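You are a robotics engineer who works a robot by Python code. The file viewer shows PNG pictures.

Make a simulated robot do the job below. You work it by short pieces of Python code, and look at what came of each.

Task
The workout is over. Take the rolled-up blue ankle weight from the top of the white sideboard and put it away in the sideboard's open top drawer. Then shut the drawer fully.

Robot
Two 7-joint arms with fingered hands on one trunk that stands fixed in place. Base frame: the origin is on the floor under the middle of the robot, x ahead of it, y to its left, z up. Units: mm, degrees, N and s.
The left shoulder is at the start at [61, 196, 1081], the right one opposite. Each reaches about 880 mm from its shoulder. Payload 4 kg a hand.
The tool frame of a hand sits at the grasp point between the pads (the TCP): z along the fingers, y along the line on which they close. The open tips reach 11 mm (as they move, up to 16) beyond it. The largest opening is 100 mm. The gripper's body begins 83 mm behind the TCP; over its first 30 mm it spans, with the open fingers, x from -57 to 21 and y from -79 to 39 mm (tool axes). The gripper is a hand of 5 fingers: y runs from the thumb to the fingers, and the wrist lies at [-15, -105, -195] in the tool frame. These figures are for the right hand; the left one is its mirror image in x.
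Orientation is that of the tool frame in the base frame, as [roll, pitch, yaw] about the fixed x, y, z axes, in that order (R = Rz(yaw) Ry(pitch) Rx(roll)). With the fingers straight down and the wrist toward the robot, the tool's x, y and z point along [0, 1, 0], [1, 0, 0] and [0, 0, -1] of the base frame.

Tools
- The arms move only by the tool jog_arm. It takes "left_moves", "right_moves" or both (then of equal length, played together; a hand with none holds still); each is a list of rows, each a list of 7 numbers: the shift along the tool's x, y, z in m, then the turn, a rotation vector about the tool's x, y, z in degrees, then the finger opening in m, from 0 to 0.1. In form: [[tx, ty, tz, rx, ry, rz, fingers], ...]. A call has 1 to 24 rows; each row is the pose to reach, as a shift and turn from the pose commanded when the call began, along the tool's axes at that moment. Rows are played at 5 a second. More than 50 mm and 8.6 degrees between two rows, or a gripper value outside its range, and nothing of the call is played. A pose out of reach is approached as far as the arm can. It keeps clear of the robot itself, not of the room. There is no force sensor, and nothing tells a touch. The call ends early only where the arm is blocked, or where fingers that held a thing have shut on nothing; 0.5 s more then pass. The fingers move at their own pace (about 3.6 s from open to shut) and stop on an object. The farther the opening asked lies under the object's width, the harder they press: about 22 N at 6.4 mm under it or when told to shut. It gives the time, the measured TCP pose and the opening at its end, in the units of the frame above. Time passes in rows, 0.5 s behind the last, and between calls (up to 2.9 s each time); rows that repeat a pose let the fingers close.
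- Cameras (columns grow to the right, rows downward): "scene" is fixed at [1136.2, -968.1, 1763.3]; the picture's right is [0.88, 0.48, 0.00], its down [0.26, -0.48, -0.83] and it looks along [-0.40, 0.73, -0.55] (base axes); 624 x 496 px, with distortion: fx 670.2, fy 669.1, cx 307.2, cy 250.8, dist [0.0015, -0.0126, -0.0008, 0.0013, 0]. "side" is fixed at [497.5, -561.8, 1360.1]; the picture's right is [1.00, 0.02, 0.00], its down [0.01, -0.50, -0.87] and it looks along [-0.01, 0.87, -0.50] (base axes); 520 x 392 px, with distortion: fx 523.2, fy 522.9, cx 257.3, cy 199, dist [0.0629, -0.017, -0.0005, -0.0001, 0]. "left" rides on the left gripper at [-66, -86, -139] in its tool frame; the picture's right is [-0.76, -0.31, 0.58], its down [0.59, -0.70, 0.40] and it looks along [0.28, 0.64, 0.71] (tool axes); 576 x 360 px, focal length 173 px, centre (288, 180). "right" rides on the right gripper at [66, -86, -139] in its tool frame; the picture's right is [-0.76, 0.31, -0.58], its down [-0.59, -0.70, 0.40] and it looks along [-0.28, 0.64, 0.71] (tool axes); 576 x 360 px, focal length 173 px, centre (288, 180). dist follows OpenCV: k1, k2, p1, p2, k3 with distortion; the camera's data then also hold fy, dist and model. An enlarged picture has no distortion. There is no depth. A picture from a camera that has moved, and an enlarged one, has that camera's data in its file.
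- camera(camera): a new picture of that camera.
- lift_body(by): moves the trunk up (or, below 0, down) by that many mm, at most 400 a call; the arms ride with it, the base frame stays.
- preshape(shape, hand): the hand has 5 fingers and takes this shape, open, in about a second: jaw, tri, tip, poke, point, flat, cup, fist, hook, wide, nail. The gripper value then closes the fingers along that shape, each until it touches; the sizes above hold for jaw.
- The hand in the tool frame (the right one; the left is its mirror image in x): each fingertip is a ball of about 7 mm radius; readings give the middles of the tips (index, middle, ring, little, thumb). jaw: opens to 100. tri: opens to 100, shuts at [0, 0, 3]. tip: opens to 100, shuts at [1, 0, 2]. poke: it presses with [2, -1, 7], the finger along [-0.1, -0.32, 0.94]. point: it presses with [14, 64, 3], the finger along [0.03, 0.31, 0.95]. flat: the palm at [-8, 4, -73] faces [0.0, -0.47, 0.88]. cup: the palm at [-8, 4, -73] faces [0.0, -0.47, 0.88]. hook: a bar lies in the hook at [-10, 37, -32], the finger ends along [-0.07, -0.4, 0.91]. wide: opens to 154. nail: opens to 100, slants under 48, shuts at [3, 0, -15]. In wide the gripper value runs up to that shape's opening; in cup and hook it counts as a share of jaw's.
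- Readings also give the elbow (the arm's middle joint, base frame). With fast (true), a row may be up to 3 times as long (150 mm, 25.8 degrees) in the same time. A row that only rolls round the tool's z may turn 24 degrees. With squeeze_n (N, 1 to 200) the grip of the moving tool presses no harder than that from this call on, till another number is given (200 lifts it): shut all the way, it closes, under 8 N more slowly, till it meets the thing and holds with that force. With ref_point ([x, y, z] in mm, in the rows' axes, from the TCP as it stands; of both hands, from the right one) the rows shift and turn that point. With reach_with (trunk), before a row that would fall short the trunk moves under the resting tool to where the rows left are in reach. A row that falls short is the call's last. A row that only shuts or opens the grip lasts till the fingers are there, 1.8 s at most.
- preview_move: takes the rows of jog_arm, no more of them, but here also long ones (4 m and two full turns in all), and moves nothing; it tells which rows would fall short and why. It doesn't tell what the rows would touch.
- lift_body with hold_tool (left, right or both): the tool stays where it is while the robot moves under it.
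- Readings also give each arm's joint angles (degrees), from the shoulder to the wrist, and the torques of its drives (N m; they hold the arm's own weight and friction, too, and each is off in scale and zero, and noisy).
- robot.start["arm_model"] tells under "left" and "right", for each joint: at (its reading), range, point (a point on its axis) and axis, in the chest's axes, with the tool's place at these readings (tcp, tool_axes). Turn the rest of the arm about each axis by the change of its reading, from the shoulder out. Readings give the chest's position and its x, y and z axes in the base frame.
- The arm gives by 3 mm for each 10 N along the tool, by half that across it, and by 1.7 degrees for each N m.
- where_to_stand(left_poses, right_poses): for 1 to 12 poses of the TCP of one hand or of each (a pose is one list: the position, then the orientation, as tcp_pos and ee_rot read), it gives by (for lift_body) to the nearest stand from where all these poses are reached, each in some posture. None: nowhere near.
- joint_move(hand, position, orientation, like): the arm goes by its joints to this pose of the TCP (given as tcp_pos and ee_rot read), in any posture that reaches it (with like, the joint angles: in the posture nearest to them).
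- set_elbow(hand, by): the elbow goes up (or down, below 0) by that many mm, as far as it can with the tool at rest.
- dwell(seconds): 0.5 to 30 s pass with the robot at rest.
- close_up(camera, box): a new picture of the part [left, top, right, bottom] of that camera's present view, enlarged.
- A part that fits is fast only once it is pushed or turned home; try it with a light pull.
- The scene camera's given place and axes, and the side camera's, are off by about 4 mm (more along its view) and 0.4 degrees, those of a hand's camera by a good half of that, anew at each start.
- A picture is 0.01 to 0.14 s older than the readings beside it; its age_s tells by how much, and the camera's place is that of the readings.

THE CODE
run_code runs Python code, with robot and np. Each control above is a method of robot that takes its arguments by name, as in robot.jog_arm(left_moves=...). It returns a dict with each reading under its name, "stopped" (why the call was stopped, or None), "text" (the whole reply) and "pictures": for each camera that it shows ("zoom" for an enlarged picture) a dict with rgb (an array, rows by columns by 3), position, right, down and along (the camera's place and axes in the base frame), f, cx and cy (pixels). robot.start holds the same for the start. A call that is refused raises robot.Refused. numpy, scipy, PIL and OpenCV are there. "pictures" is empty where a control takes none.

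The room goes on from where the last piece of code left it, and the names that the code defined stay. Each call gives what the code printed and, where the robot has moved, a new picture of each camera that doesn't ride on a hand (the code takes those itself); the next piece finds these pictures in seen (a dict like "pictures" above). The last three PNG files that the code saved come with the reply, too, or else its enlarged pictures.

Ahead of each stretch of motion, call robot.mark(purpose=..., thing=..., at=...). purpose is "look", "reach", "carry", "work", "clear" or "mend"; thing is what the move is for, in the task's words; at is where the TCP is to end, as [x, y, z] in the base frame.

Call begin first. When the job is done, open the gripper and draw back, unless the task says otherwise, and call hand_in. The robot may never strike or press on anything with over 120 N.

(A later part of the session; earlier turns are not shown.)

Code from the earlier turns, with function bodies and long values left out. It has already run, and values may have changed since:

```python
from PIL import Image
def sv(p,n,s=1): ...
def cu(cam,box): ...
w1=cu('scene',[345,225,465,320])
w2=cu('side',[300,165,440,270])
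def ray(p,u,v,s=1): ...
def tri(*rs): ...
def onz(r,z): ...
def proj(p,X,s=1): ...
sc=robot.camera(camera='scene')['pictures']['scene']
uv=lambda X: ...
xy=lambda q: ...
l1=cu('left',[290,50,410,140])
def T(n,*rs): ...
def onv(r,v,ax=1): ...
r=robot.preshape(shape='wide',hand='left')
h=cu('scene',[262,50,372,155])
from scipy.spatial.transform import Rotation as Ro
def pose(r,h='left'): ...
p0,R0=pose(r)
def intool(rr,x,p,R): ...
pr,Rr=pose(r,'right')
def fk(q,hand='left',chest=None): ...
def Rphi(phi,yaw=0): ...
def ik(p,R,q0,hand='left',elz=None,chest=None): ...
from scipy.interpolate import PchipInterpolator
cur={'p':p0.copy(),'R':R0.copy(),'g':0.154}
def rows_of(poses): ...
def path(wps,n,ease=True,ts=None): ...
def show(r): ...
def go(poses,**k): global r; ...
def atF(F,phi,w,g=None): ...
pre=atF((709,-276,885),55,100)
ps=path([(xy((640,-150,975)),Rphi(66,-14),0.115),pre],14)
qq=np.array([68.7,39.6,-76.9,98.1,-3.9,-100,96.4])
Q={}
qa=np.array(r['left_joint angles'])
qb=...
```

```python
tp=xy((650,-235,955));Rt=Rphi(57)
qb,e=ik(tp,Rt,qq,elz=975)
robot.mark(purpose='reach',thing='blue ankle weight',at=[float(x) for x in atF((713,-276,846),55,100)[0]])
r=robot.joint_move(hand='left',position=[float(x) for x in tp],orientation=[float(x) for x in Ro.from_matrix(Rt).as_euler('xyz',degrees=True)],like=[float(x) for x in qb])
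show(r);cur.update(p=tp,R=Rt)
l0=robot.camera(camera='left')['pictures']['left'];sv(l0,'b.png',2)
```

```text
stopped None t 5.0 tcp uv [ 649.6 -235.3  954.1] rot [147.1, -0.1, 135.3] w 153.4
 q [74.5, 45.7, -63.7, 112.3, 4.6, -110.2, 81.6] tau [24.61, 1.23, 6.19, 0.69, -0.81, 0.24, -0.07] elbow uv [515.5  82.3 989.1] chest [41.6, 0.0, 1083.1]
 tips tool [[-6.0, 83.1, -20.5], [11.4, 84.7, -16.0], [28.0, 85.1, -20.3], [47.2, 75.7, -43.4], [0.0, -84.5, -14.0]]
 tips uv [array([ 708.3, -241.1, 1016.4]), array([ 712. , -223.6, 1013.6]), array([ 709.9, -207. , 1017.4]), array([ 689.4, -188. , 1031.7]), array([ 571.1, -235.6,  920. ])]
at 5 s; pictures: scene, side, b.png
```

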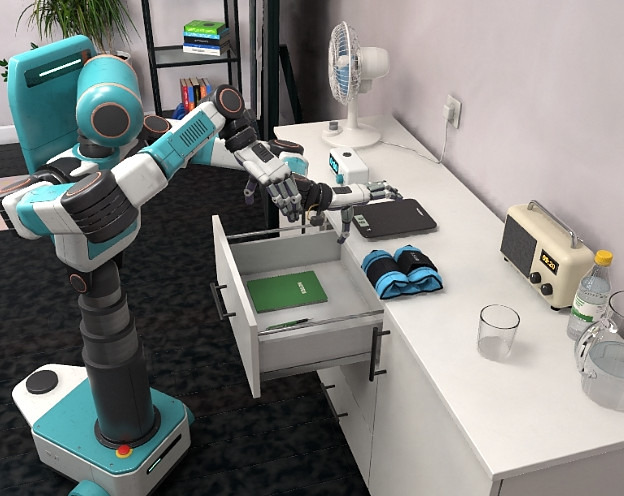

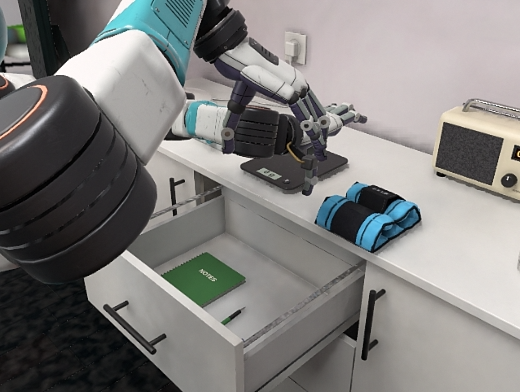

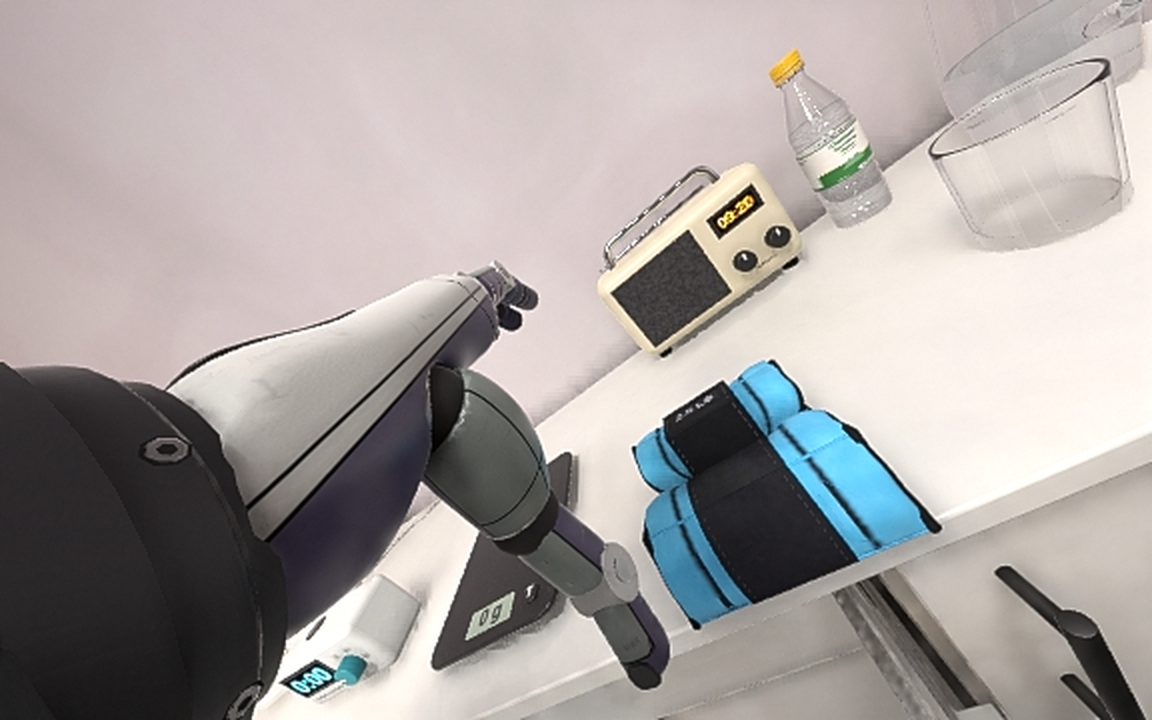

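```python
T('fr low',ray(l0,936,528,2),ray(w2,538,650,2),ray(w1,297,617,1.6))
T('fr low hand',ray(l0,936,528,2),ray(l1,815,212,2))
T('fl low hand',ray(l0,696,625,2),ray(l1,733,543,2))
T('fr top hand',ray(l0,857,432,2),ray(l1,690,126,2))
T('door handle',ray(l0,1076,624,2),ray(l1,911,307,2))
print([uv(onz(ray(l0,*p,2),801)) for p in [(1140,426),(950,516),(600,662)]])
ps=path([atF((708,-274,895),55,100,0.108),atF((711,-276,849),55,100)],10)
for p,R,g in ps: print(uv(p),round(g,3))
print(robot.preview_move(left_moves=rows_of(ps+[atF((685,-276,847),42,100),atF((662,-276,848),30,80),atF((662,-276,845),30,42),atF((650,-260,910),38,42),atF((600,-172,900),50,42),atF((590,-172,760),70,42),atF((620,-172,620),70,42)]))['text'])
l3=cu('left',[300,170,490,330]);sv(l3,'a.png',2)
```

```text
fr low [ 639.2 -338.5  806. ] [0.4, 1.3, 1.7]
fr low hand [ 638. -338.  810.] [0.7, 0.7]
fl low hand [ 640.  -202.9  809.3] [0.4, 0.4]
fr top hand [ 667.9 -339.9  853.5] [1.2, 1.2]
door handle [ 621.5 -360.2  740.6] [1.0, 1.0]
[array([ 648.3, -429.7,  801. ]), array([ 645.3, -348.1,  801. ]), array([ 648.4, -121.6,  801. ])]
[ 650.9 -239.8  948.4] 0.149
[ 652.3 -247.   937.6] 0.141
[ 653.9 -255.2  923.7] 0.133
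[ 655.7 -263.1  907.4] 0.124
[ 657.4 -269.4  889.7] 0.116
[ 659.  -273.3  871.7] 0.11
[ 660.4 -274.7  854.5] 0.106
[ 661.4 -275.6  839. ] 0.103
[ 662.2 -275.9  826.6] 0.101
[ 662.6 -276.   818.8] 0.1
every row is in reach
left fingertips at the last pose, as now bent (base frame): [[595.0, 344.0, 660.0], [585.0, 357.0, 657.0], [573.0, 369.0, 661.0], [548.0, 371.0, 680.0], [481.0, 238.0, 597.0]]
at 5 s; pictures: scene, side, a.png
```

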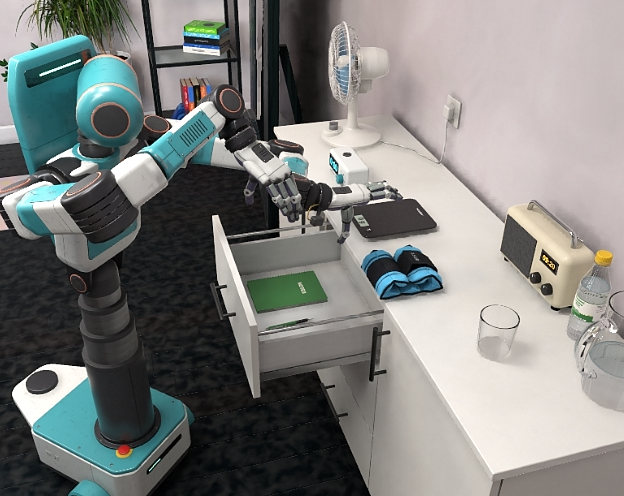

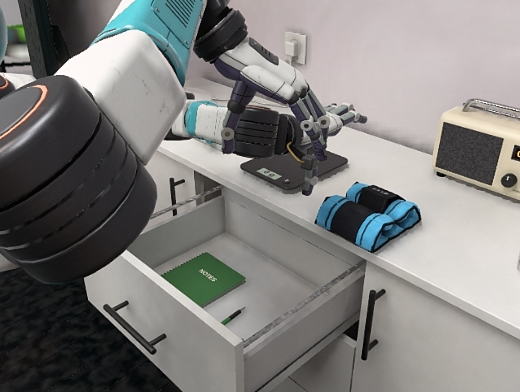

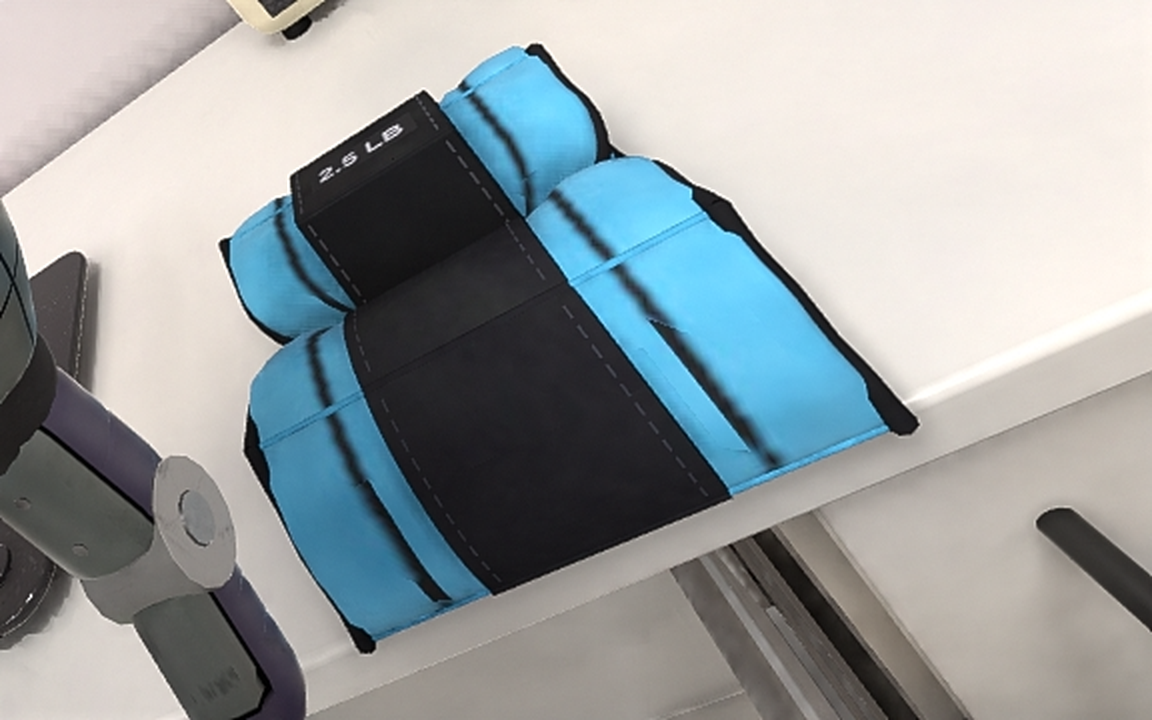

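```python
ps=path([atF((707,-274,895),55,100,0.105),atF((710,-276,850),55,100)],11)
go(ps)
def look():
    global A_,B_,C_
    A_=cu('side',[250,140,450,290]);B_=cu('scene',[320,205,470,325]);C_=cu('left',[200,90,480,300])
    sv(A_,'a.png',2);sv(B_,'b.png',1.6);sv(C_,'c.png',2)
look()
```

```text
stopped None t 7.7 tcp uv [ 661.1 -276.   819.7] rot [144.7, 0.1, 135.3] w 98.5
 q [64.1, 37.8, -70.7, 96.8, -8.3, -99.3, 92.7] tau [21.95, 1.04, 4.65, 1.58, -0.43, 0.15, -0.06] elbow uv [488.4  53.7 931.5] chest [42.7, 0.6, 1085.6]
 tips tool [[-6.0, 56.4, -1.2], [10.9, 57.4, 3.7], [26.5, 57.8, -0.2], [43.5, 53.5, -21.2], [0.2, -57.0, 3.4]]
 tips uv [array([ 706.4, -281.7,  853.3]), array([ 710. , -264.8,  849.8]), array([ 708. , -249.2,  853.2]), array([ 692.3, -232.2,  867.8]), array([ 616.5, -276.1,  784. ])]
 err [-0.5  0.  -0.1]
at 8 s; pictures: scene, side, a.png, b.png, c.png
```

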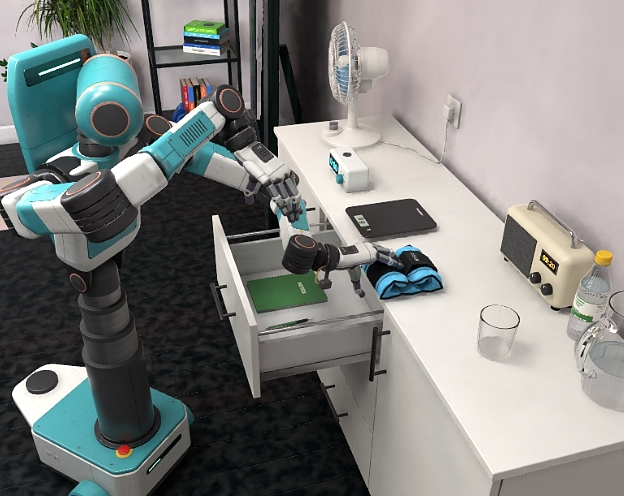

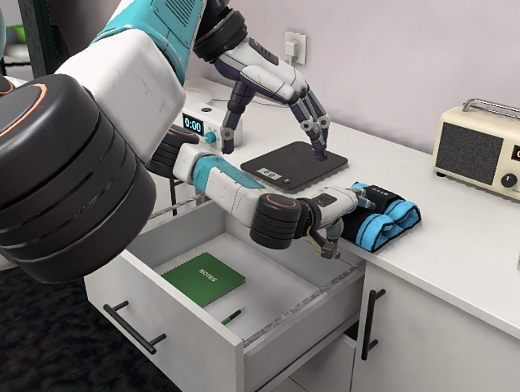

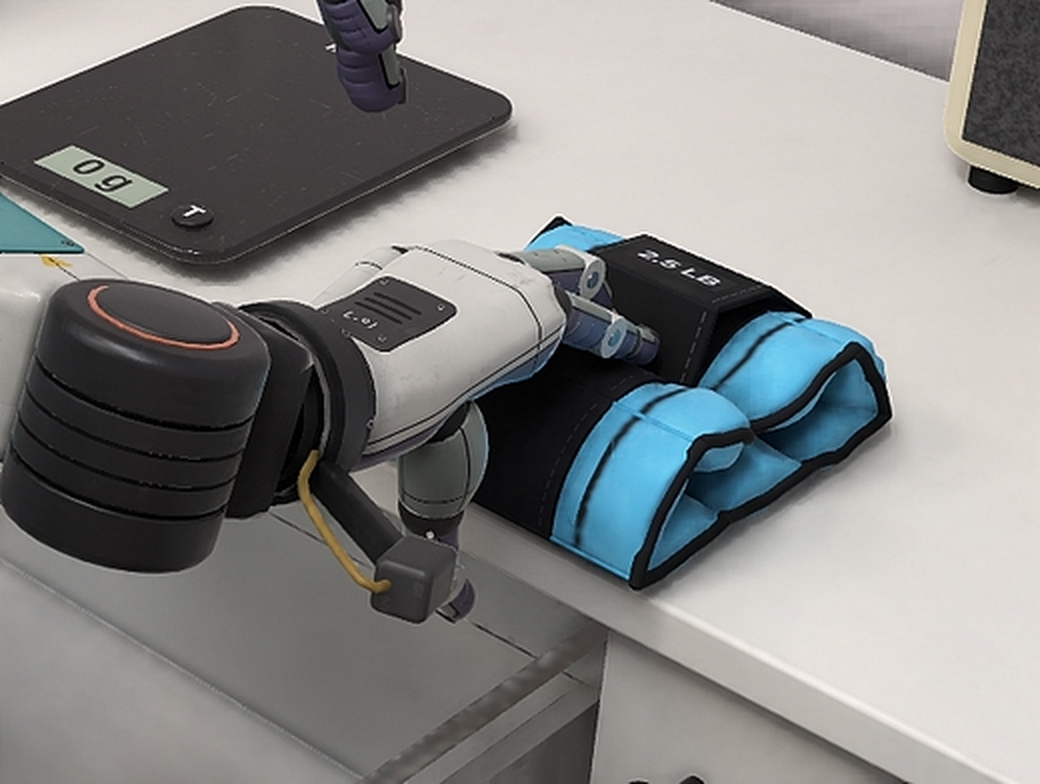

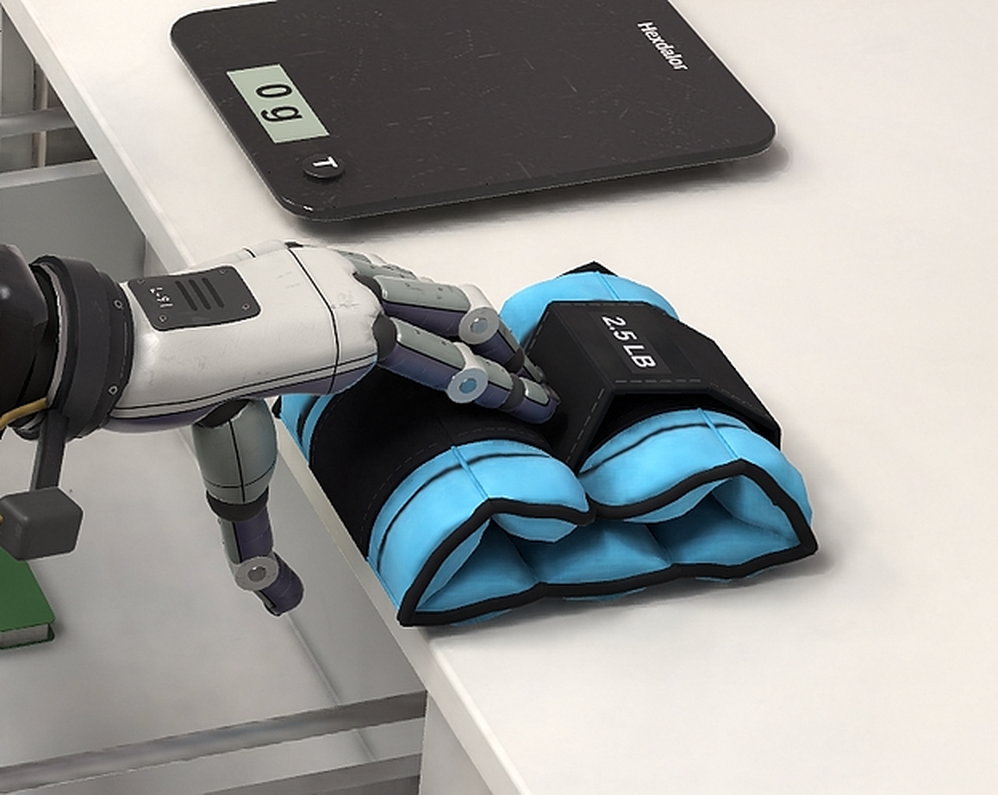

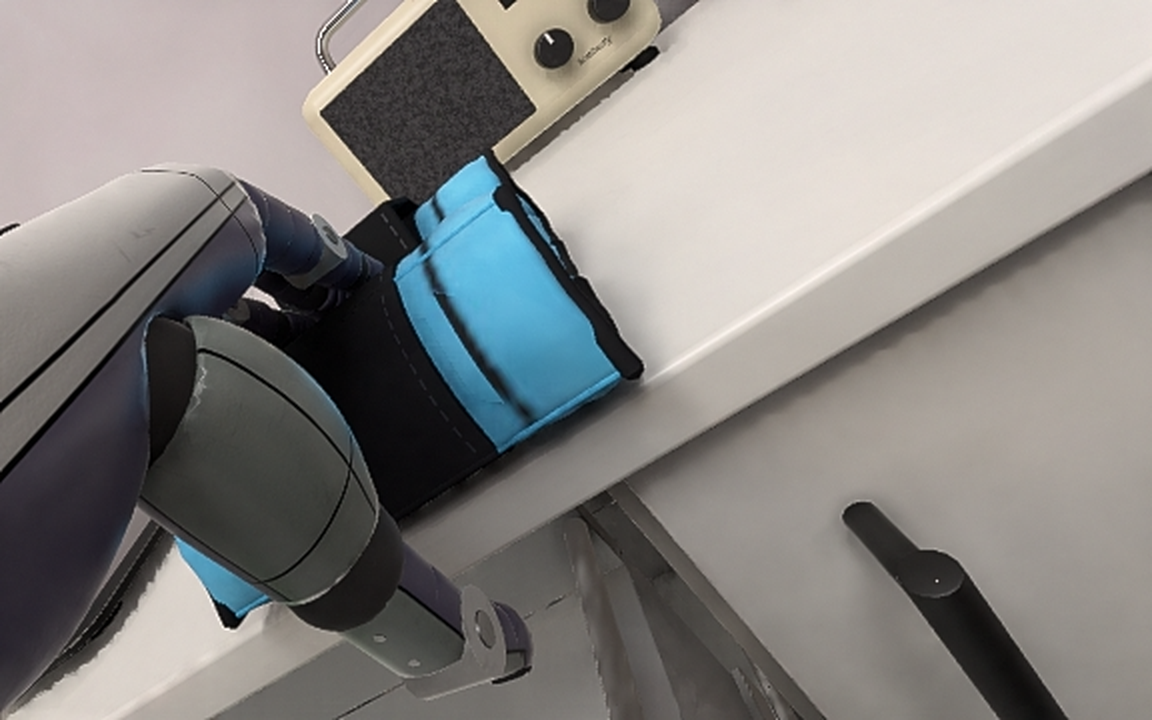

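```python
e_=atF((680,-276,841),45,100,0.1)
robot.mark(purpose='work',thing='blue ankle weight',at=[float(x) for x in e_[0]])
ps=path([atF((708,-276,843),54,100),e_],7,ts=[0,0.25,1])
go(ps);look()
```

```text
stopped None t 10.0 tcp uv [ 641.8 -275.8  814. ] rot [134.2, 0.4, 135.2] w 101.4
 q [62.5, 36.2, -77.1, 97.6, -20.3, -103.8, 97.4] tau [4.61, -1.37, -0.78, 2.43, 2.65, 0.22, -0.29] elbow uv [480.8  49.7 917.3] chest [40.7, -1.3, 1083.9]
 tips tool [[-5.6, 58.7, -0.7], [10.9, 57.4, 3.7], [28.2, 58.7, 0.3], [43.5, 53.5, -21.2], [0.3, -58.1, 3.3]]
 tips uv [array([ 682.2, -280.9,  856.6]), array([ 684.4, -264.5,  852.5]), array([ 682.8, -247.1,  855.7]), array([ 663.7, -231.8,  866.8]), array([ 603.6, -275.9,  770. ])]
 err [ 4.2  0.2 11.2]
at 10 s; pictures: scene, side, a.png, b.png, c.png
```

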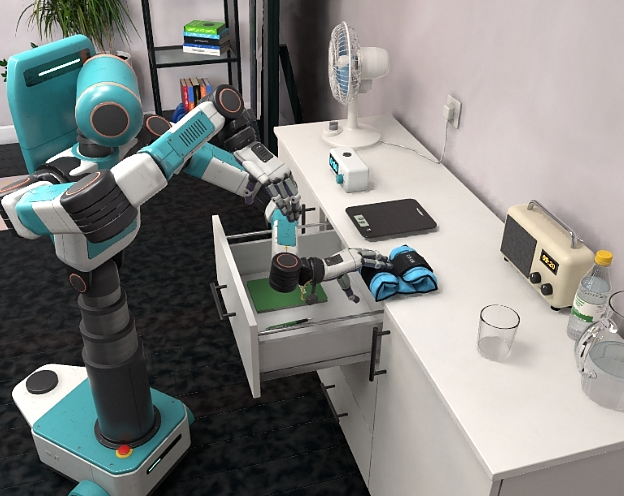

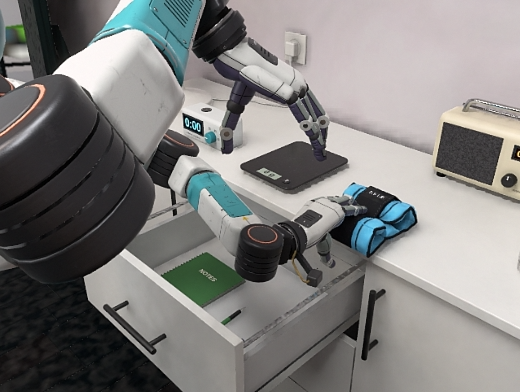

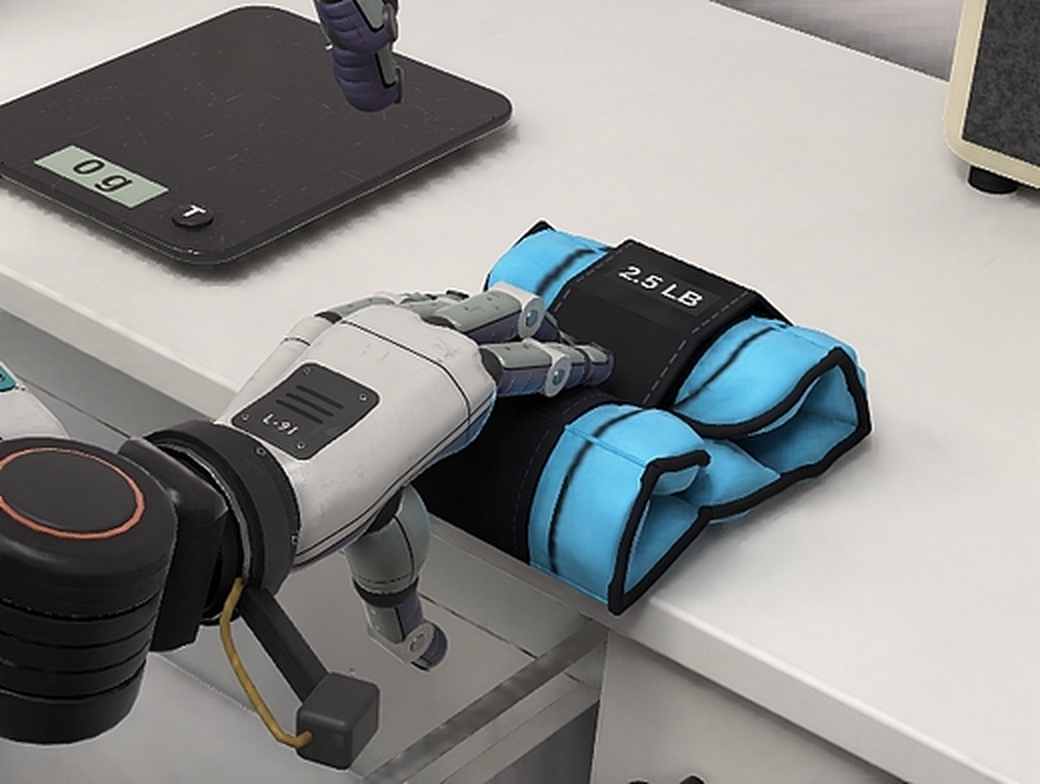

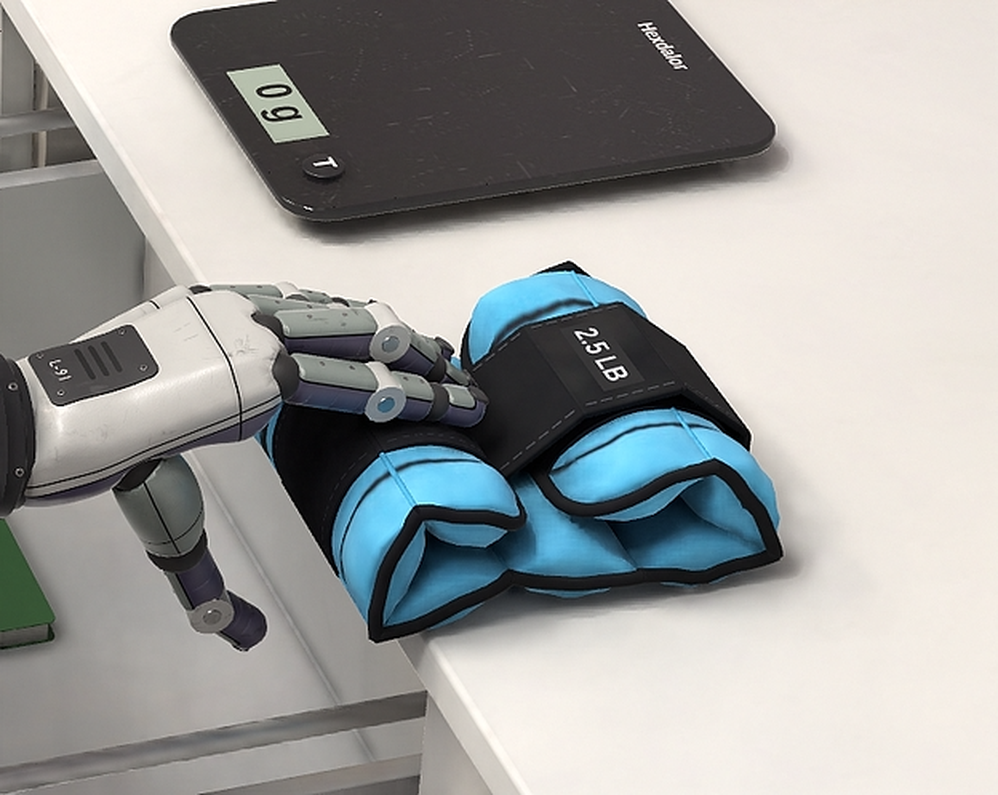

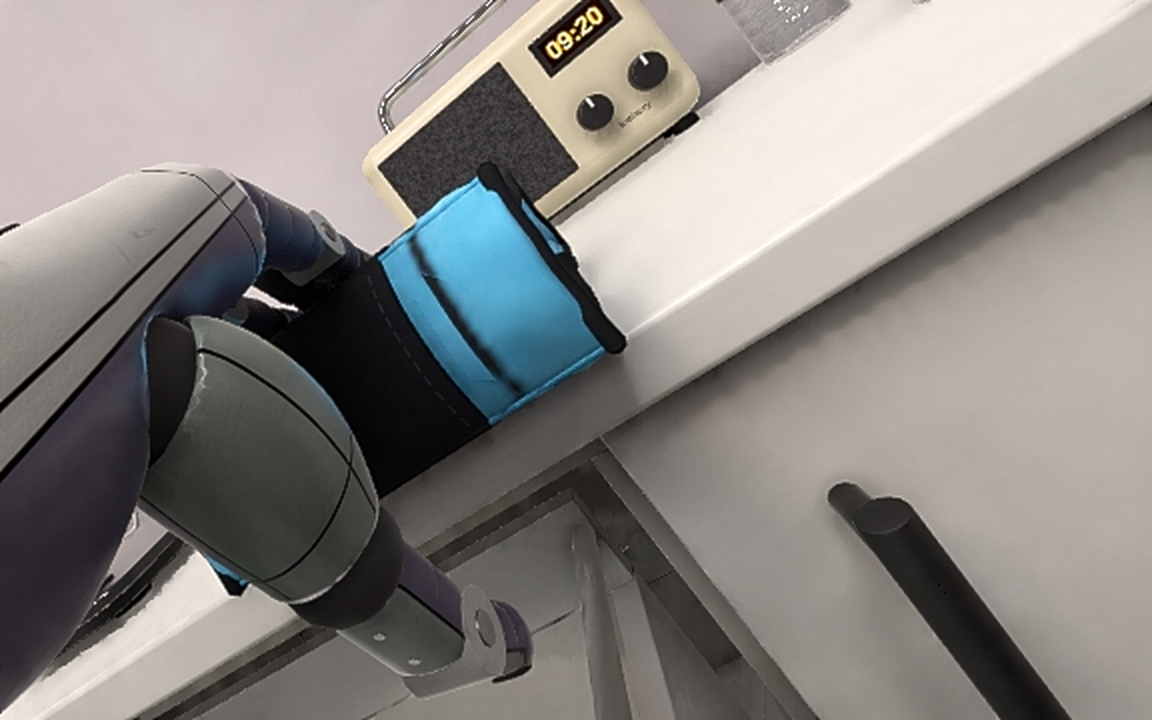

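```python
for n,a,b_ in [('corner',(616,608),(377,634)),('apex',(653,466),(416,511)),('end1',(705,457),(522,519)),('h34',(704,513),(507,577)),('h45',(778,484),(633,575)),('back corner',(866,428),(775,555)),('back apex',(840,350),(712,464))]:
    T(n,ray(A_,*a,2),ray(B_,*b_,1.6))
print('corner hand',onv(ray(C_,620,346,2),-338),'apex',onv(ray(C_,487,168,2),-338))
print('edge top/bottom',[onv(ray(C_,*p,2),647,0) for p in [(900,160),(900,245),(610,430)]])
for p in [(335,565),(330,520),(347,485),(380,452),(430,445),(470,450),(500,472),(553,448),(582,415),(685,395)]: print(onv(ray(B_,*p,1.6),-300))
def force(r,r0):
    q=np.array(r['left_joint angles']);J=np.zeros((6,7));p,R,_=fk(q)
    for i in range(7):
        d=q.copy();d[i]+=0.01;p2,R2,_=fk(d)
        J[:3,i]=(p2-p)/1000/np.radians(.01);J[3:,i]=Ro.from_matrix(R2@R.T).as_rotvec()/np.radians(.01)
    dt=np.array(r['left_joint torques'])-np.array(r0)
    return uv(-np.linalg.lstsq(J[:3].T,dt,rcond=None)[0])
tau0=[21.95, 1.04, 4.65, 1.58, -0.43, 0.15, -0.06]
print(force(r,tau0))
```

```text
corner [ 628.7 -337.7  801.6] [1.2, 1.2]
apex [ 639.8 -338.4  854.4] [1.8, 1.8]
end1 [ 683.8 -331.8  836.1] [0.9, 0.9]
h34 [ 676.6 -338.9  818.2] [1.8, 1.8]
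h45 [ 726.2 -338.7  807.9] [1.5, 1.5]
back corner [ 780.3 -342.1  808.9] [2.2, 2.2]
back apex [ 750.7 -341.7  855. ] [2.3, 2.3]
corner hand [ 599.4 -338.   812.1] apex [ 614.3 -338.   855.9]
edge top/bottom [array([ 647. , -412.8,  798.1]), array([ 647. , -402.7,  780.6]), array([ 647. , -320.1,  778.6])]
[ 626.9 -300.   804. ]
[ 623.8 -300.   824.7]
[ 629.5 -300.   839. ]
[ 641.4 -300.   851. ]
[ 660.5 -300.   850.2]
[ 676.3 -300.   844.9]
[ 688.8 -300.   832.6]
[ 708.9 -300.   839.2]
[ 719.2 -300.   851.7]
[ 759.5 -300.   852.5]
[13.2 -7.6 19.1]
at 10 s; pictures: none, as the robot has not moved
```

```python
e_=atF((654,-276,846),24,70)
robot.mark(purpose='work',thing='blue ankle weight',at=[float(x) for x in e_[0]])
ps=path([atF((668,-276,847),34,85),e_],9)
for p,R,g in ps: print(uv(p),round(g,3),'wrist',uv(p+R@[15,-105,-195]),'thumb',uv(p+R@[0,-7-g*500,3]))
go(ps);look();print(force(r,tau0))
```

```text
[ 637.7 -276.   803.6] 0.098 wrist [ 424.1 -261.   862.4] thumb [ 601.  -276.   760.9]
[ 637.7 -276.   804.7] 0.096 wrist [ 422.3 -261.   855.8] thumb [ 603.6 -276.   761.8]
[ 637.8 -276.   806. ] 0.092 wrist [ 420.2 -261.   847.2] thumb [ 606.8 -276.   762.9]
[ 637.8 -276.   807.1] 0.088 wrist [ 418.4 -261.   837. ] thumb [ 610.3 -276.   764.2]
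[ 637.8 -276.   807.8] 0.084 wrist [ 417.  -261.   825.8] thumb [ 613.8 -276.   765.3]
[ 637.1 -276.   808.3] 0.079 wrist [ 415.7 -261.   814.9] thumb [ 616.4 -276.   766.5]
[ 636.  -276.   808.7] 0.075 wrist [ 414.5 -261.   805. ] thumb [ 618.1 -276.   767.7]
[ 634.9 -276.   808.8] 0.072 wrist [ 413.7 -261.   797.2] thumb [ 619.2 -276.   768.7]
[ 634.2 -276.   808.9] 0.07 wrist [ 413.3 -261.   792.2] thumb [ 619.8 -276.   769.3]
stopped None t 12.3 tcp uv [ 635.7 -276.8  816.7] rot [113.5, 0.6, 135.2] w 81.8
 q [58.2, 32.3, -82.1, 89.2, -43.7, -106.4, 101.3] tau [10.86, -0.6, 1.22, 1.7, 1.37, 0.5, -0.31] elbow uv [463.   41.4 889.2] chest [40.7, -1.3, 1083.8]
 tips tool [[-5.6, 51.3, 0.1], [11.2, 51.2, 4.1], [27.2, 53.2, 0.9], [43.0, 53.7, -21.5], [-1.3, -24.8, 4.2]]
 tips uv [array([ 656.3, -281.8,  863.8]), array([ 659.8, -265. ,  861.9]), array([ 657.6, -249. ,  864.8]), array([ 637.2, -233.2,  874.1]), array([ 629.7, -278.3,  792.3])]
 err [ 1.5 -0.8  7.8]
[ 7.7 -4.4 13.3]
at 12 s; pictures: scene, side, a.png, b.png, c.png
```

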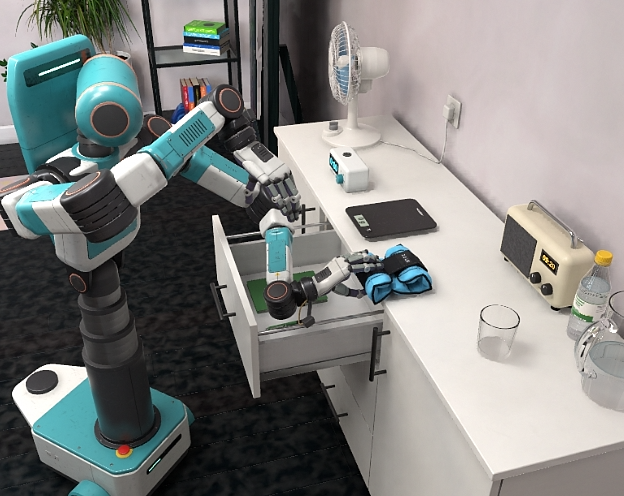

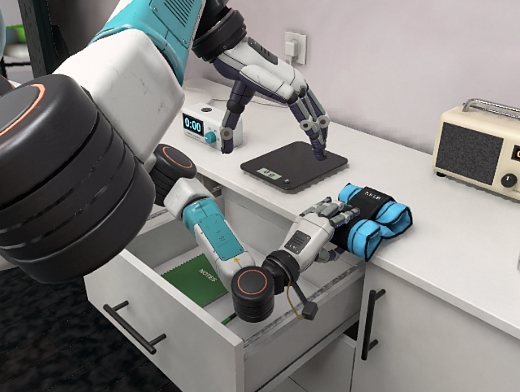

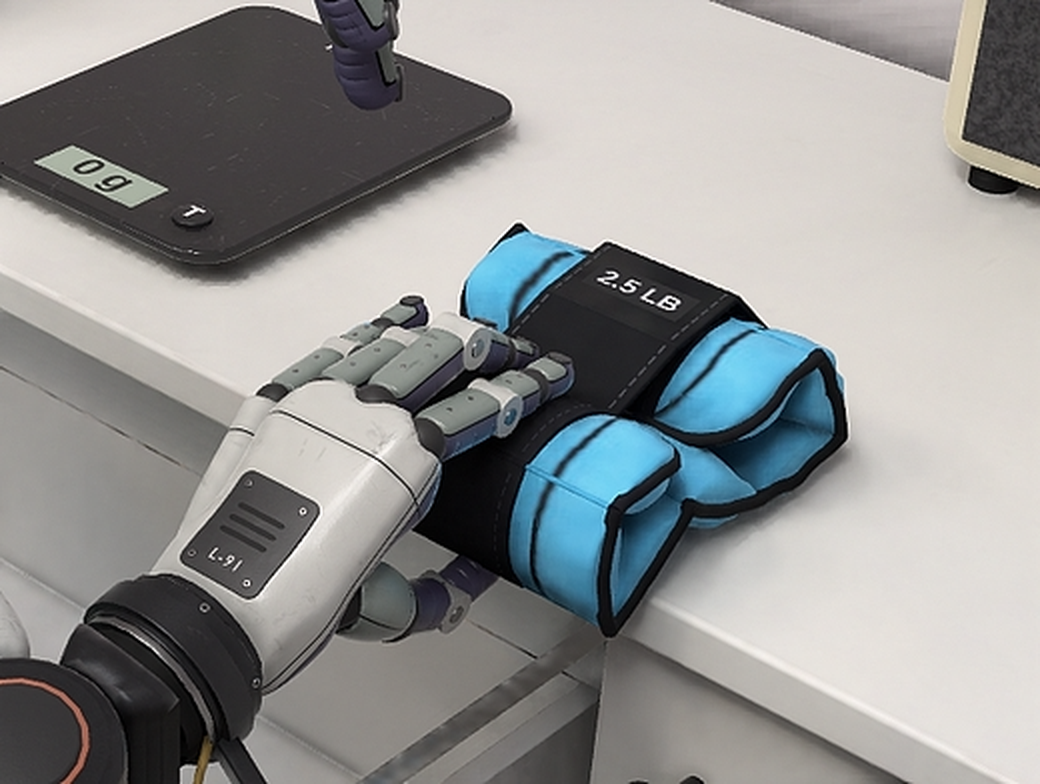

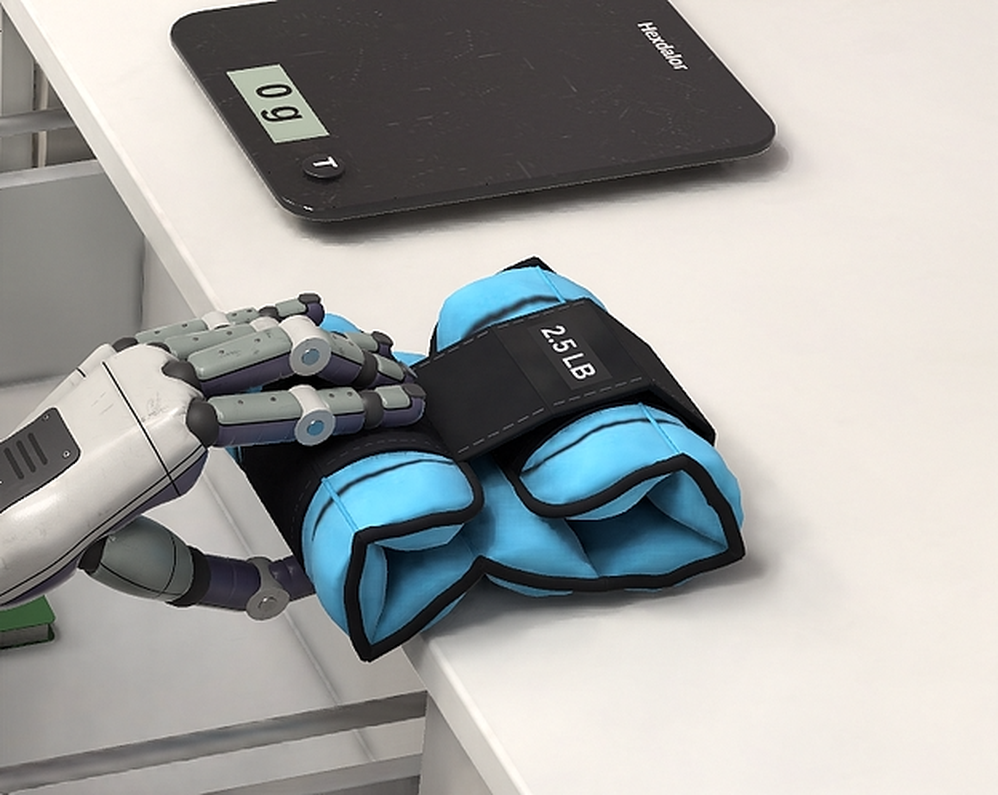

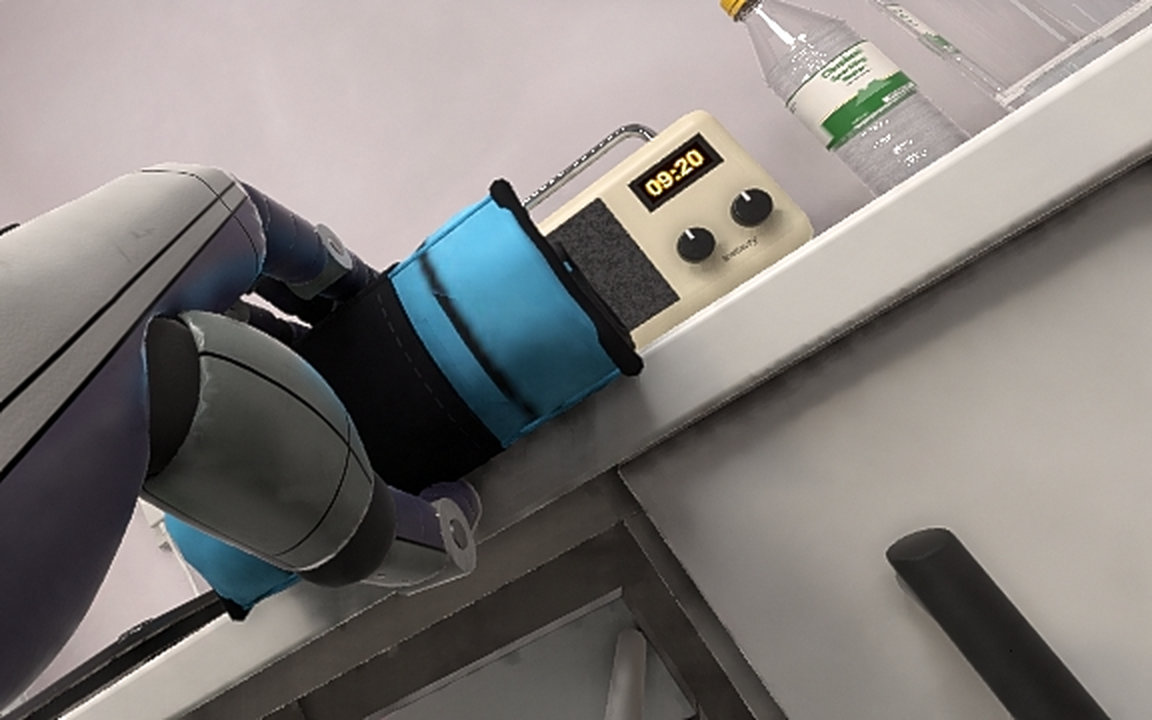

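```python
for n,a,b_ in [('corner',(607,631),(367,655)),('apex',(615,503),(361,537)),('end1',(675,462),(476,508)),('h34',(687,507),(481,563)),('h45',(750,503),(592,582)),('back corner',(843,438),(740,552)),('back apex',(818,348),(680,460))]:
    T(n,ray(A_,*a,2),ray(B_,*b_,1.6))
T('corner3',ray(C_,633,368,2),ray(A_,607,631,2),ray(B_,367,655,1.6))
T('apex3',ray(C_,500,184,2),ray(A_,615,503,2),ray(B_,361,537,1.6))
a=cu('left',[255,180,375,260]);b=cu('right',[85,75,225,185]);c=cu('scene',[325,235,425,315])
sv(a,'a.png',2);sv(b,'b.png',2);sv(c,'c.png',2)
im=np.array(Image.open('a.png')).astype(float);Image.fromarray((255*(im/255)**0.55).astype(np.uint8)).save('a.png')
```

```text
corner [ 625.6 -337.3  792.9] [1.4, 1.4]
apex [ 619.9 -338.   847.8] [2.4, 2.4]
end1 [ 666.3 -330.2  842.3] [0.0, 0.0]
h34 [ 666.7 -337.6  825.2] [1.5, 1.5]
h45 [ 711.2 -336.8  806.2] [1.1, 1.1]
back corner [ 767.3 -339.9  810.3] [1.3, 1.3]
back apex [ 739.1 -339.5  858.6] [3.2, 3.2]
corner3 [ 624.  -338.8  795.4] [1.3, 1.0, 2.3]
apex3 [ 618.  -339.7  850.1] [1.2, 2.0, 3.1]
at 12 s; pictures: b.png, c.png, a.png
```

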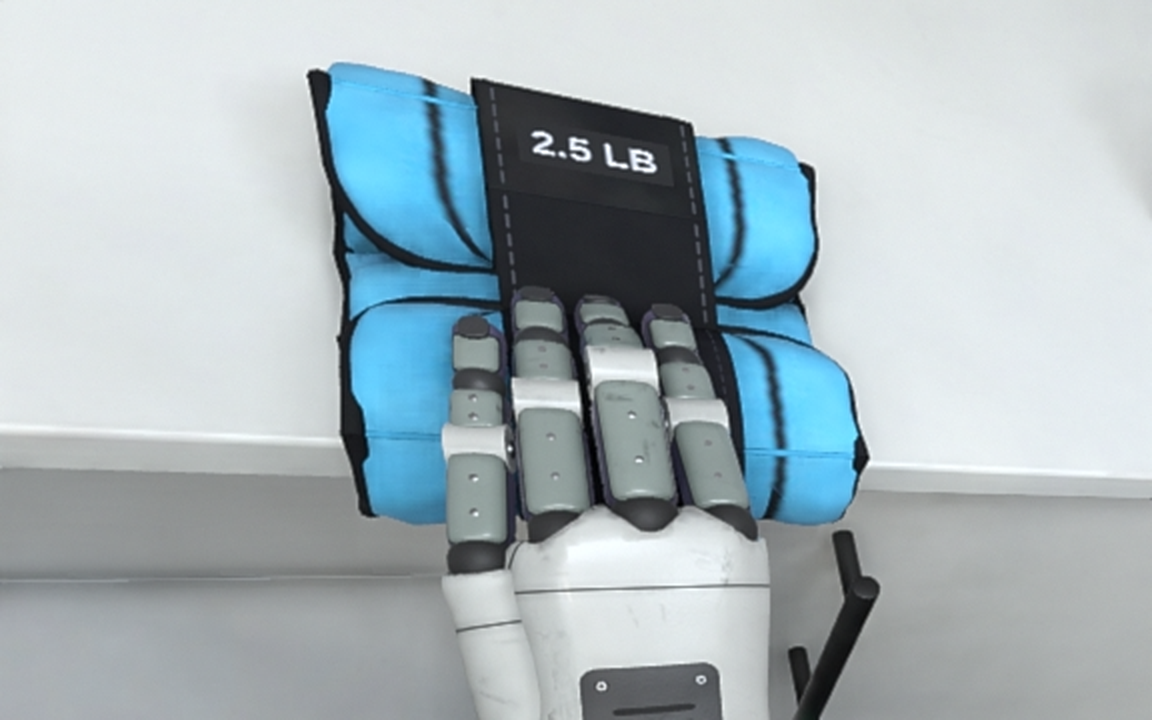

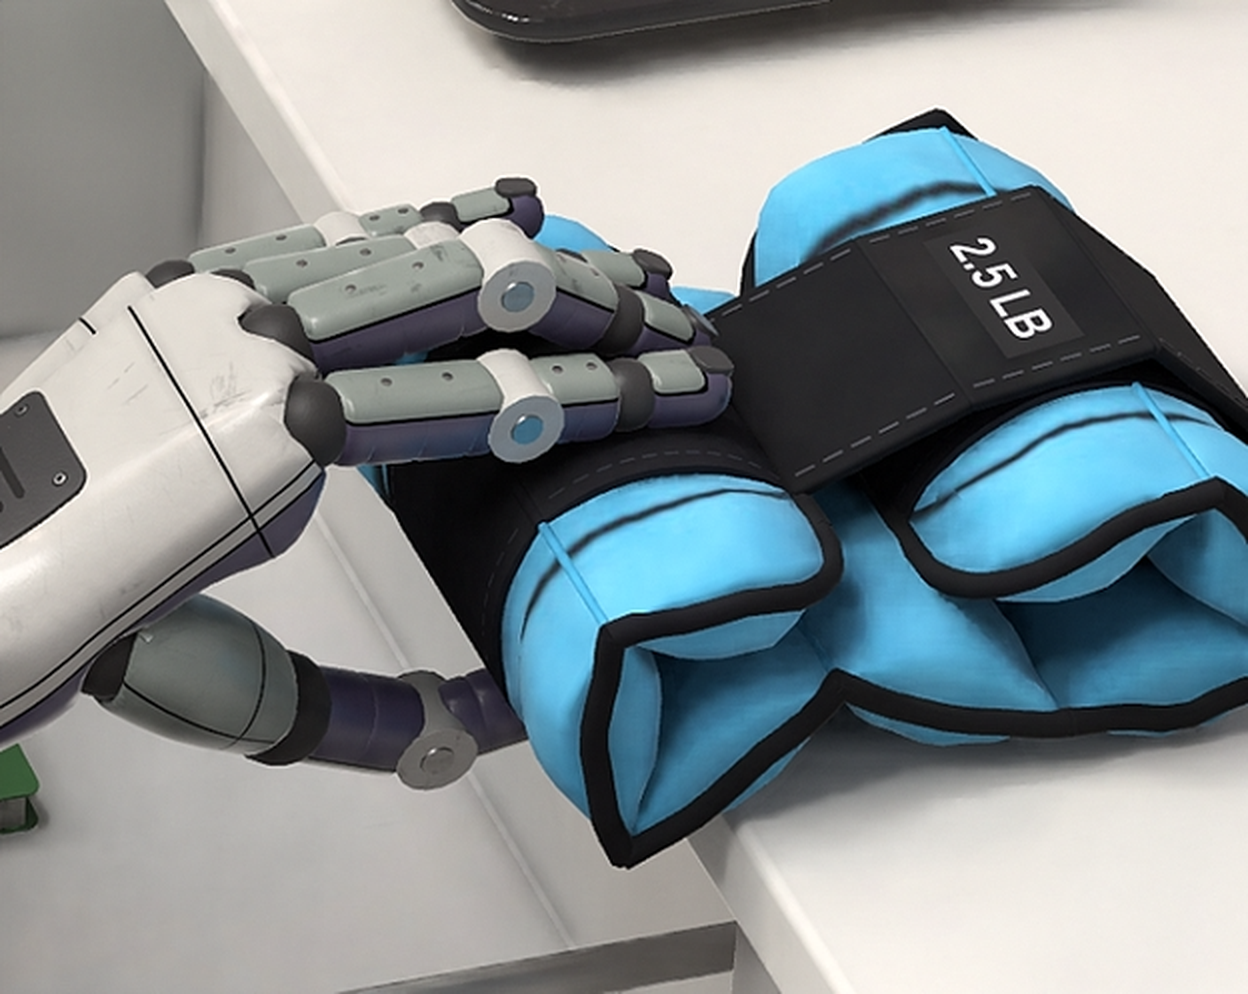

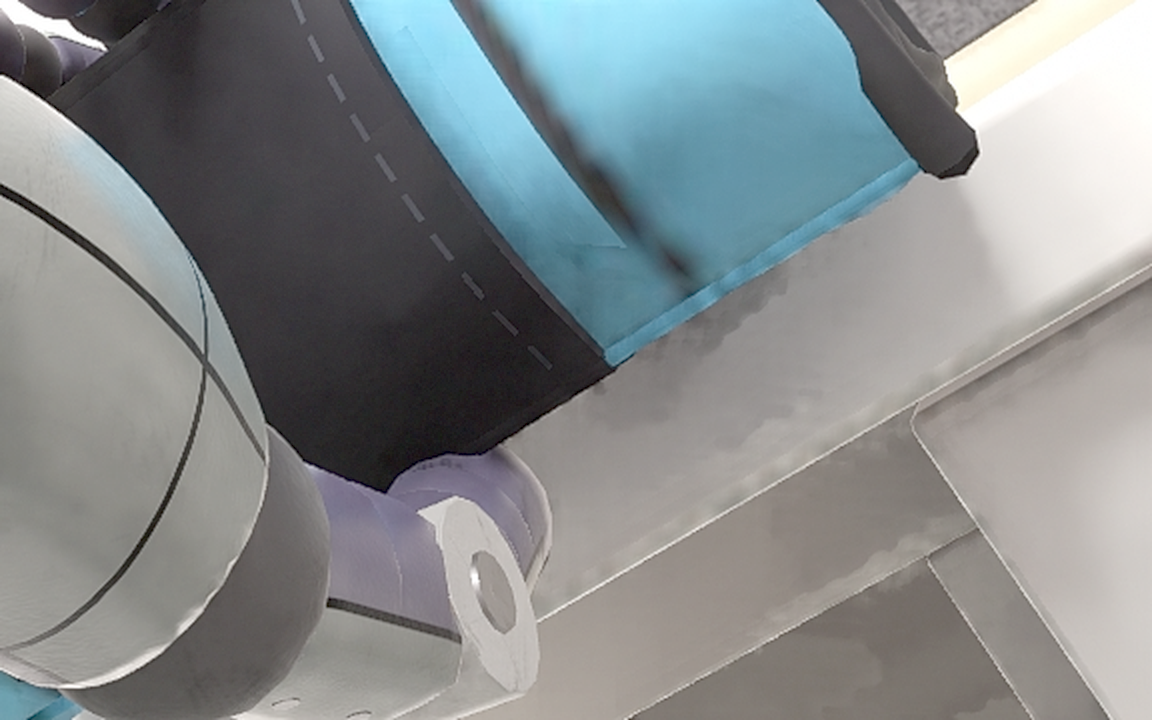

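```python
e_=(xy((615,-276,819)),Rphi(25),0.07)
robot.mark(purpose='work',thing='blue ankle weight',at=[float(x) for x in e_[0]])
go(path([e_],4));look();print(force(r,tau0))
```

```text
stopped None t 13.7 tcp uv [ 616.4 -276.4  816.6] rot [115.0, 0.1, 134.9] w 68.7
 q [52.7, 31.5, -75.0, 93.1, -48.6, -105.6, 95.4] tau [24.71, 0.15, 4.81, 3.29, -1.35, -0.13, -0.09] elbow uv [448.6  47.9 870.4] chest [41.7, -0.2, 1083.6]
 tips tool [[-5.7, 41.9, 3.3], [11.6, 41.6, 3.8], [27.2, 53.2, 0.9], [43.3, 49.7, -18.7], [-0.9, -34.0, 3.1]]
 tips uv [array([ 637.1, -282.1,  853.2]), array([ 637.4, -264.8,  852.7]), array([ 639.7, -249.2,  864.4]), array([ 620.5, -233. ,  869.5]), array([ 604.8, -277.3,  784.5])]
 err [ 1.4 -0.4 -2.4]
[ 3.5 -0.4 -5.5]
at 14 s; pictures: scene, side, a.png, b.png, c.png
```

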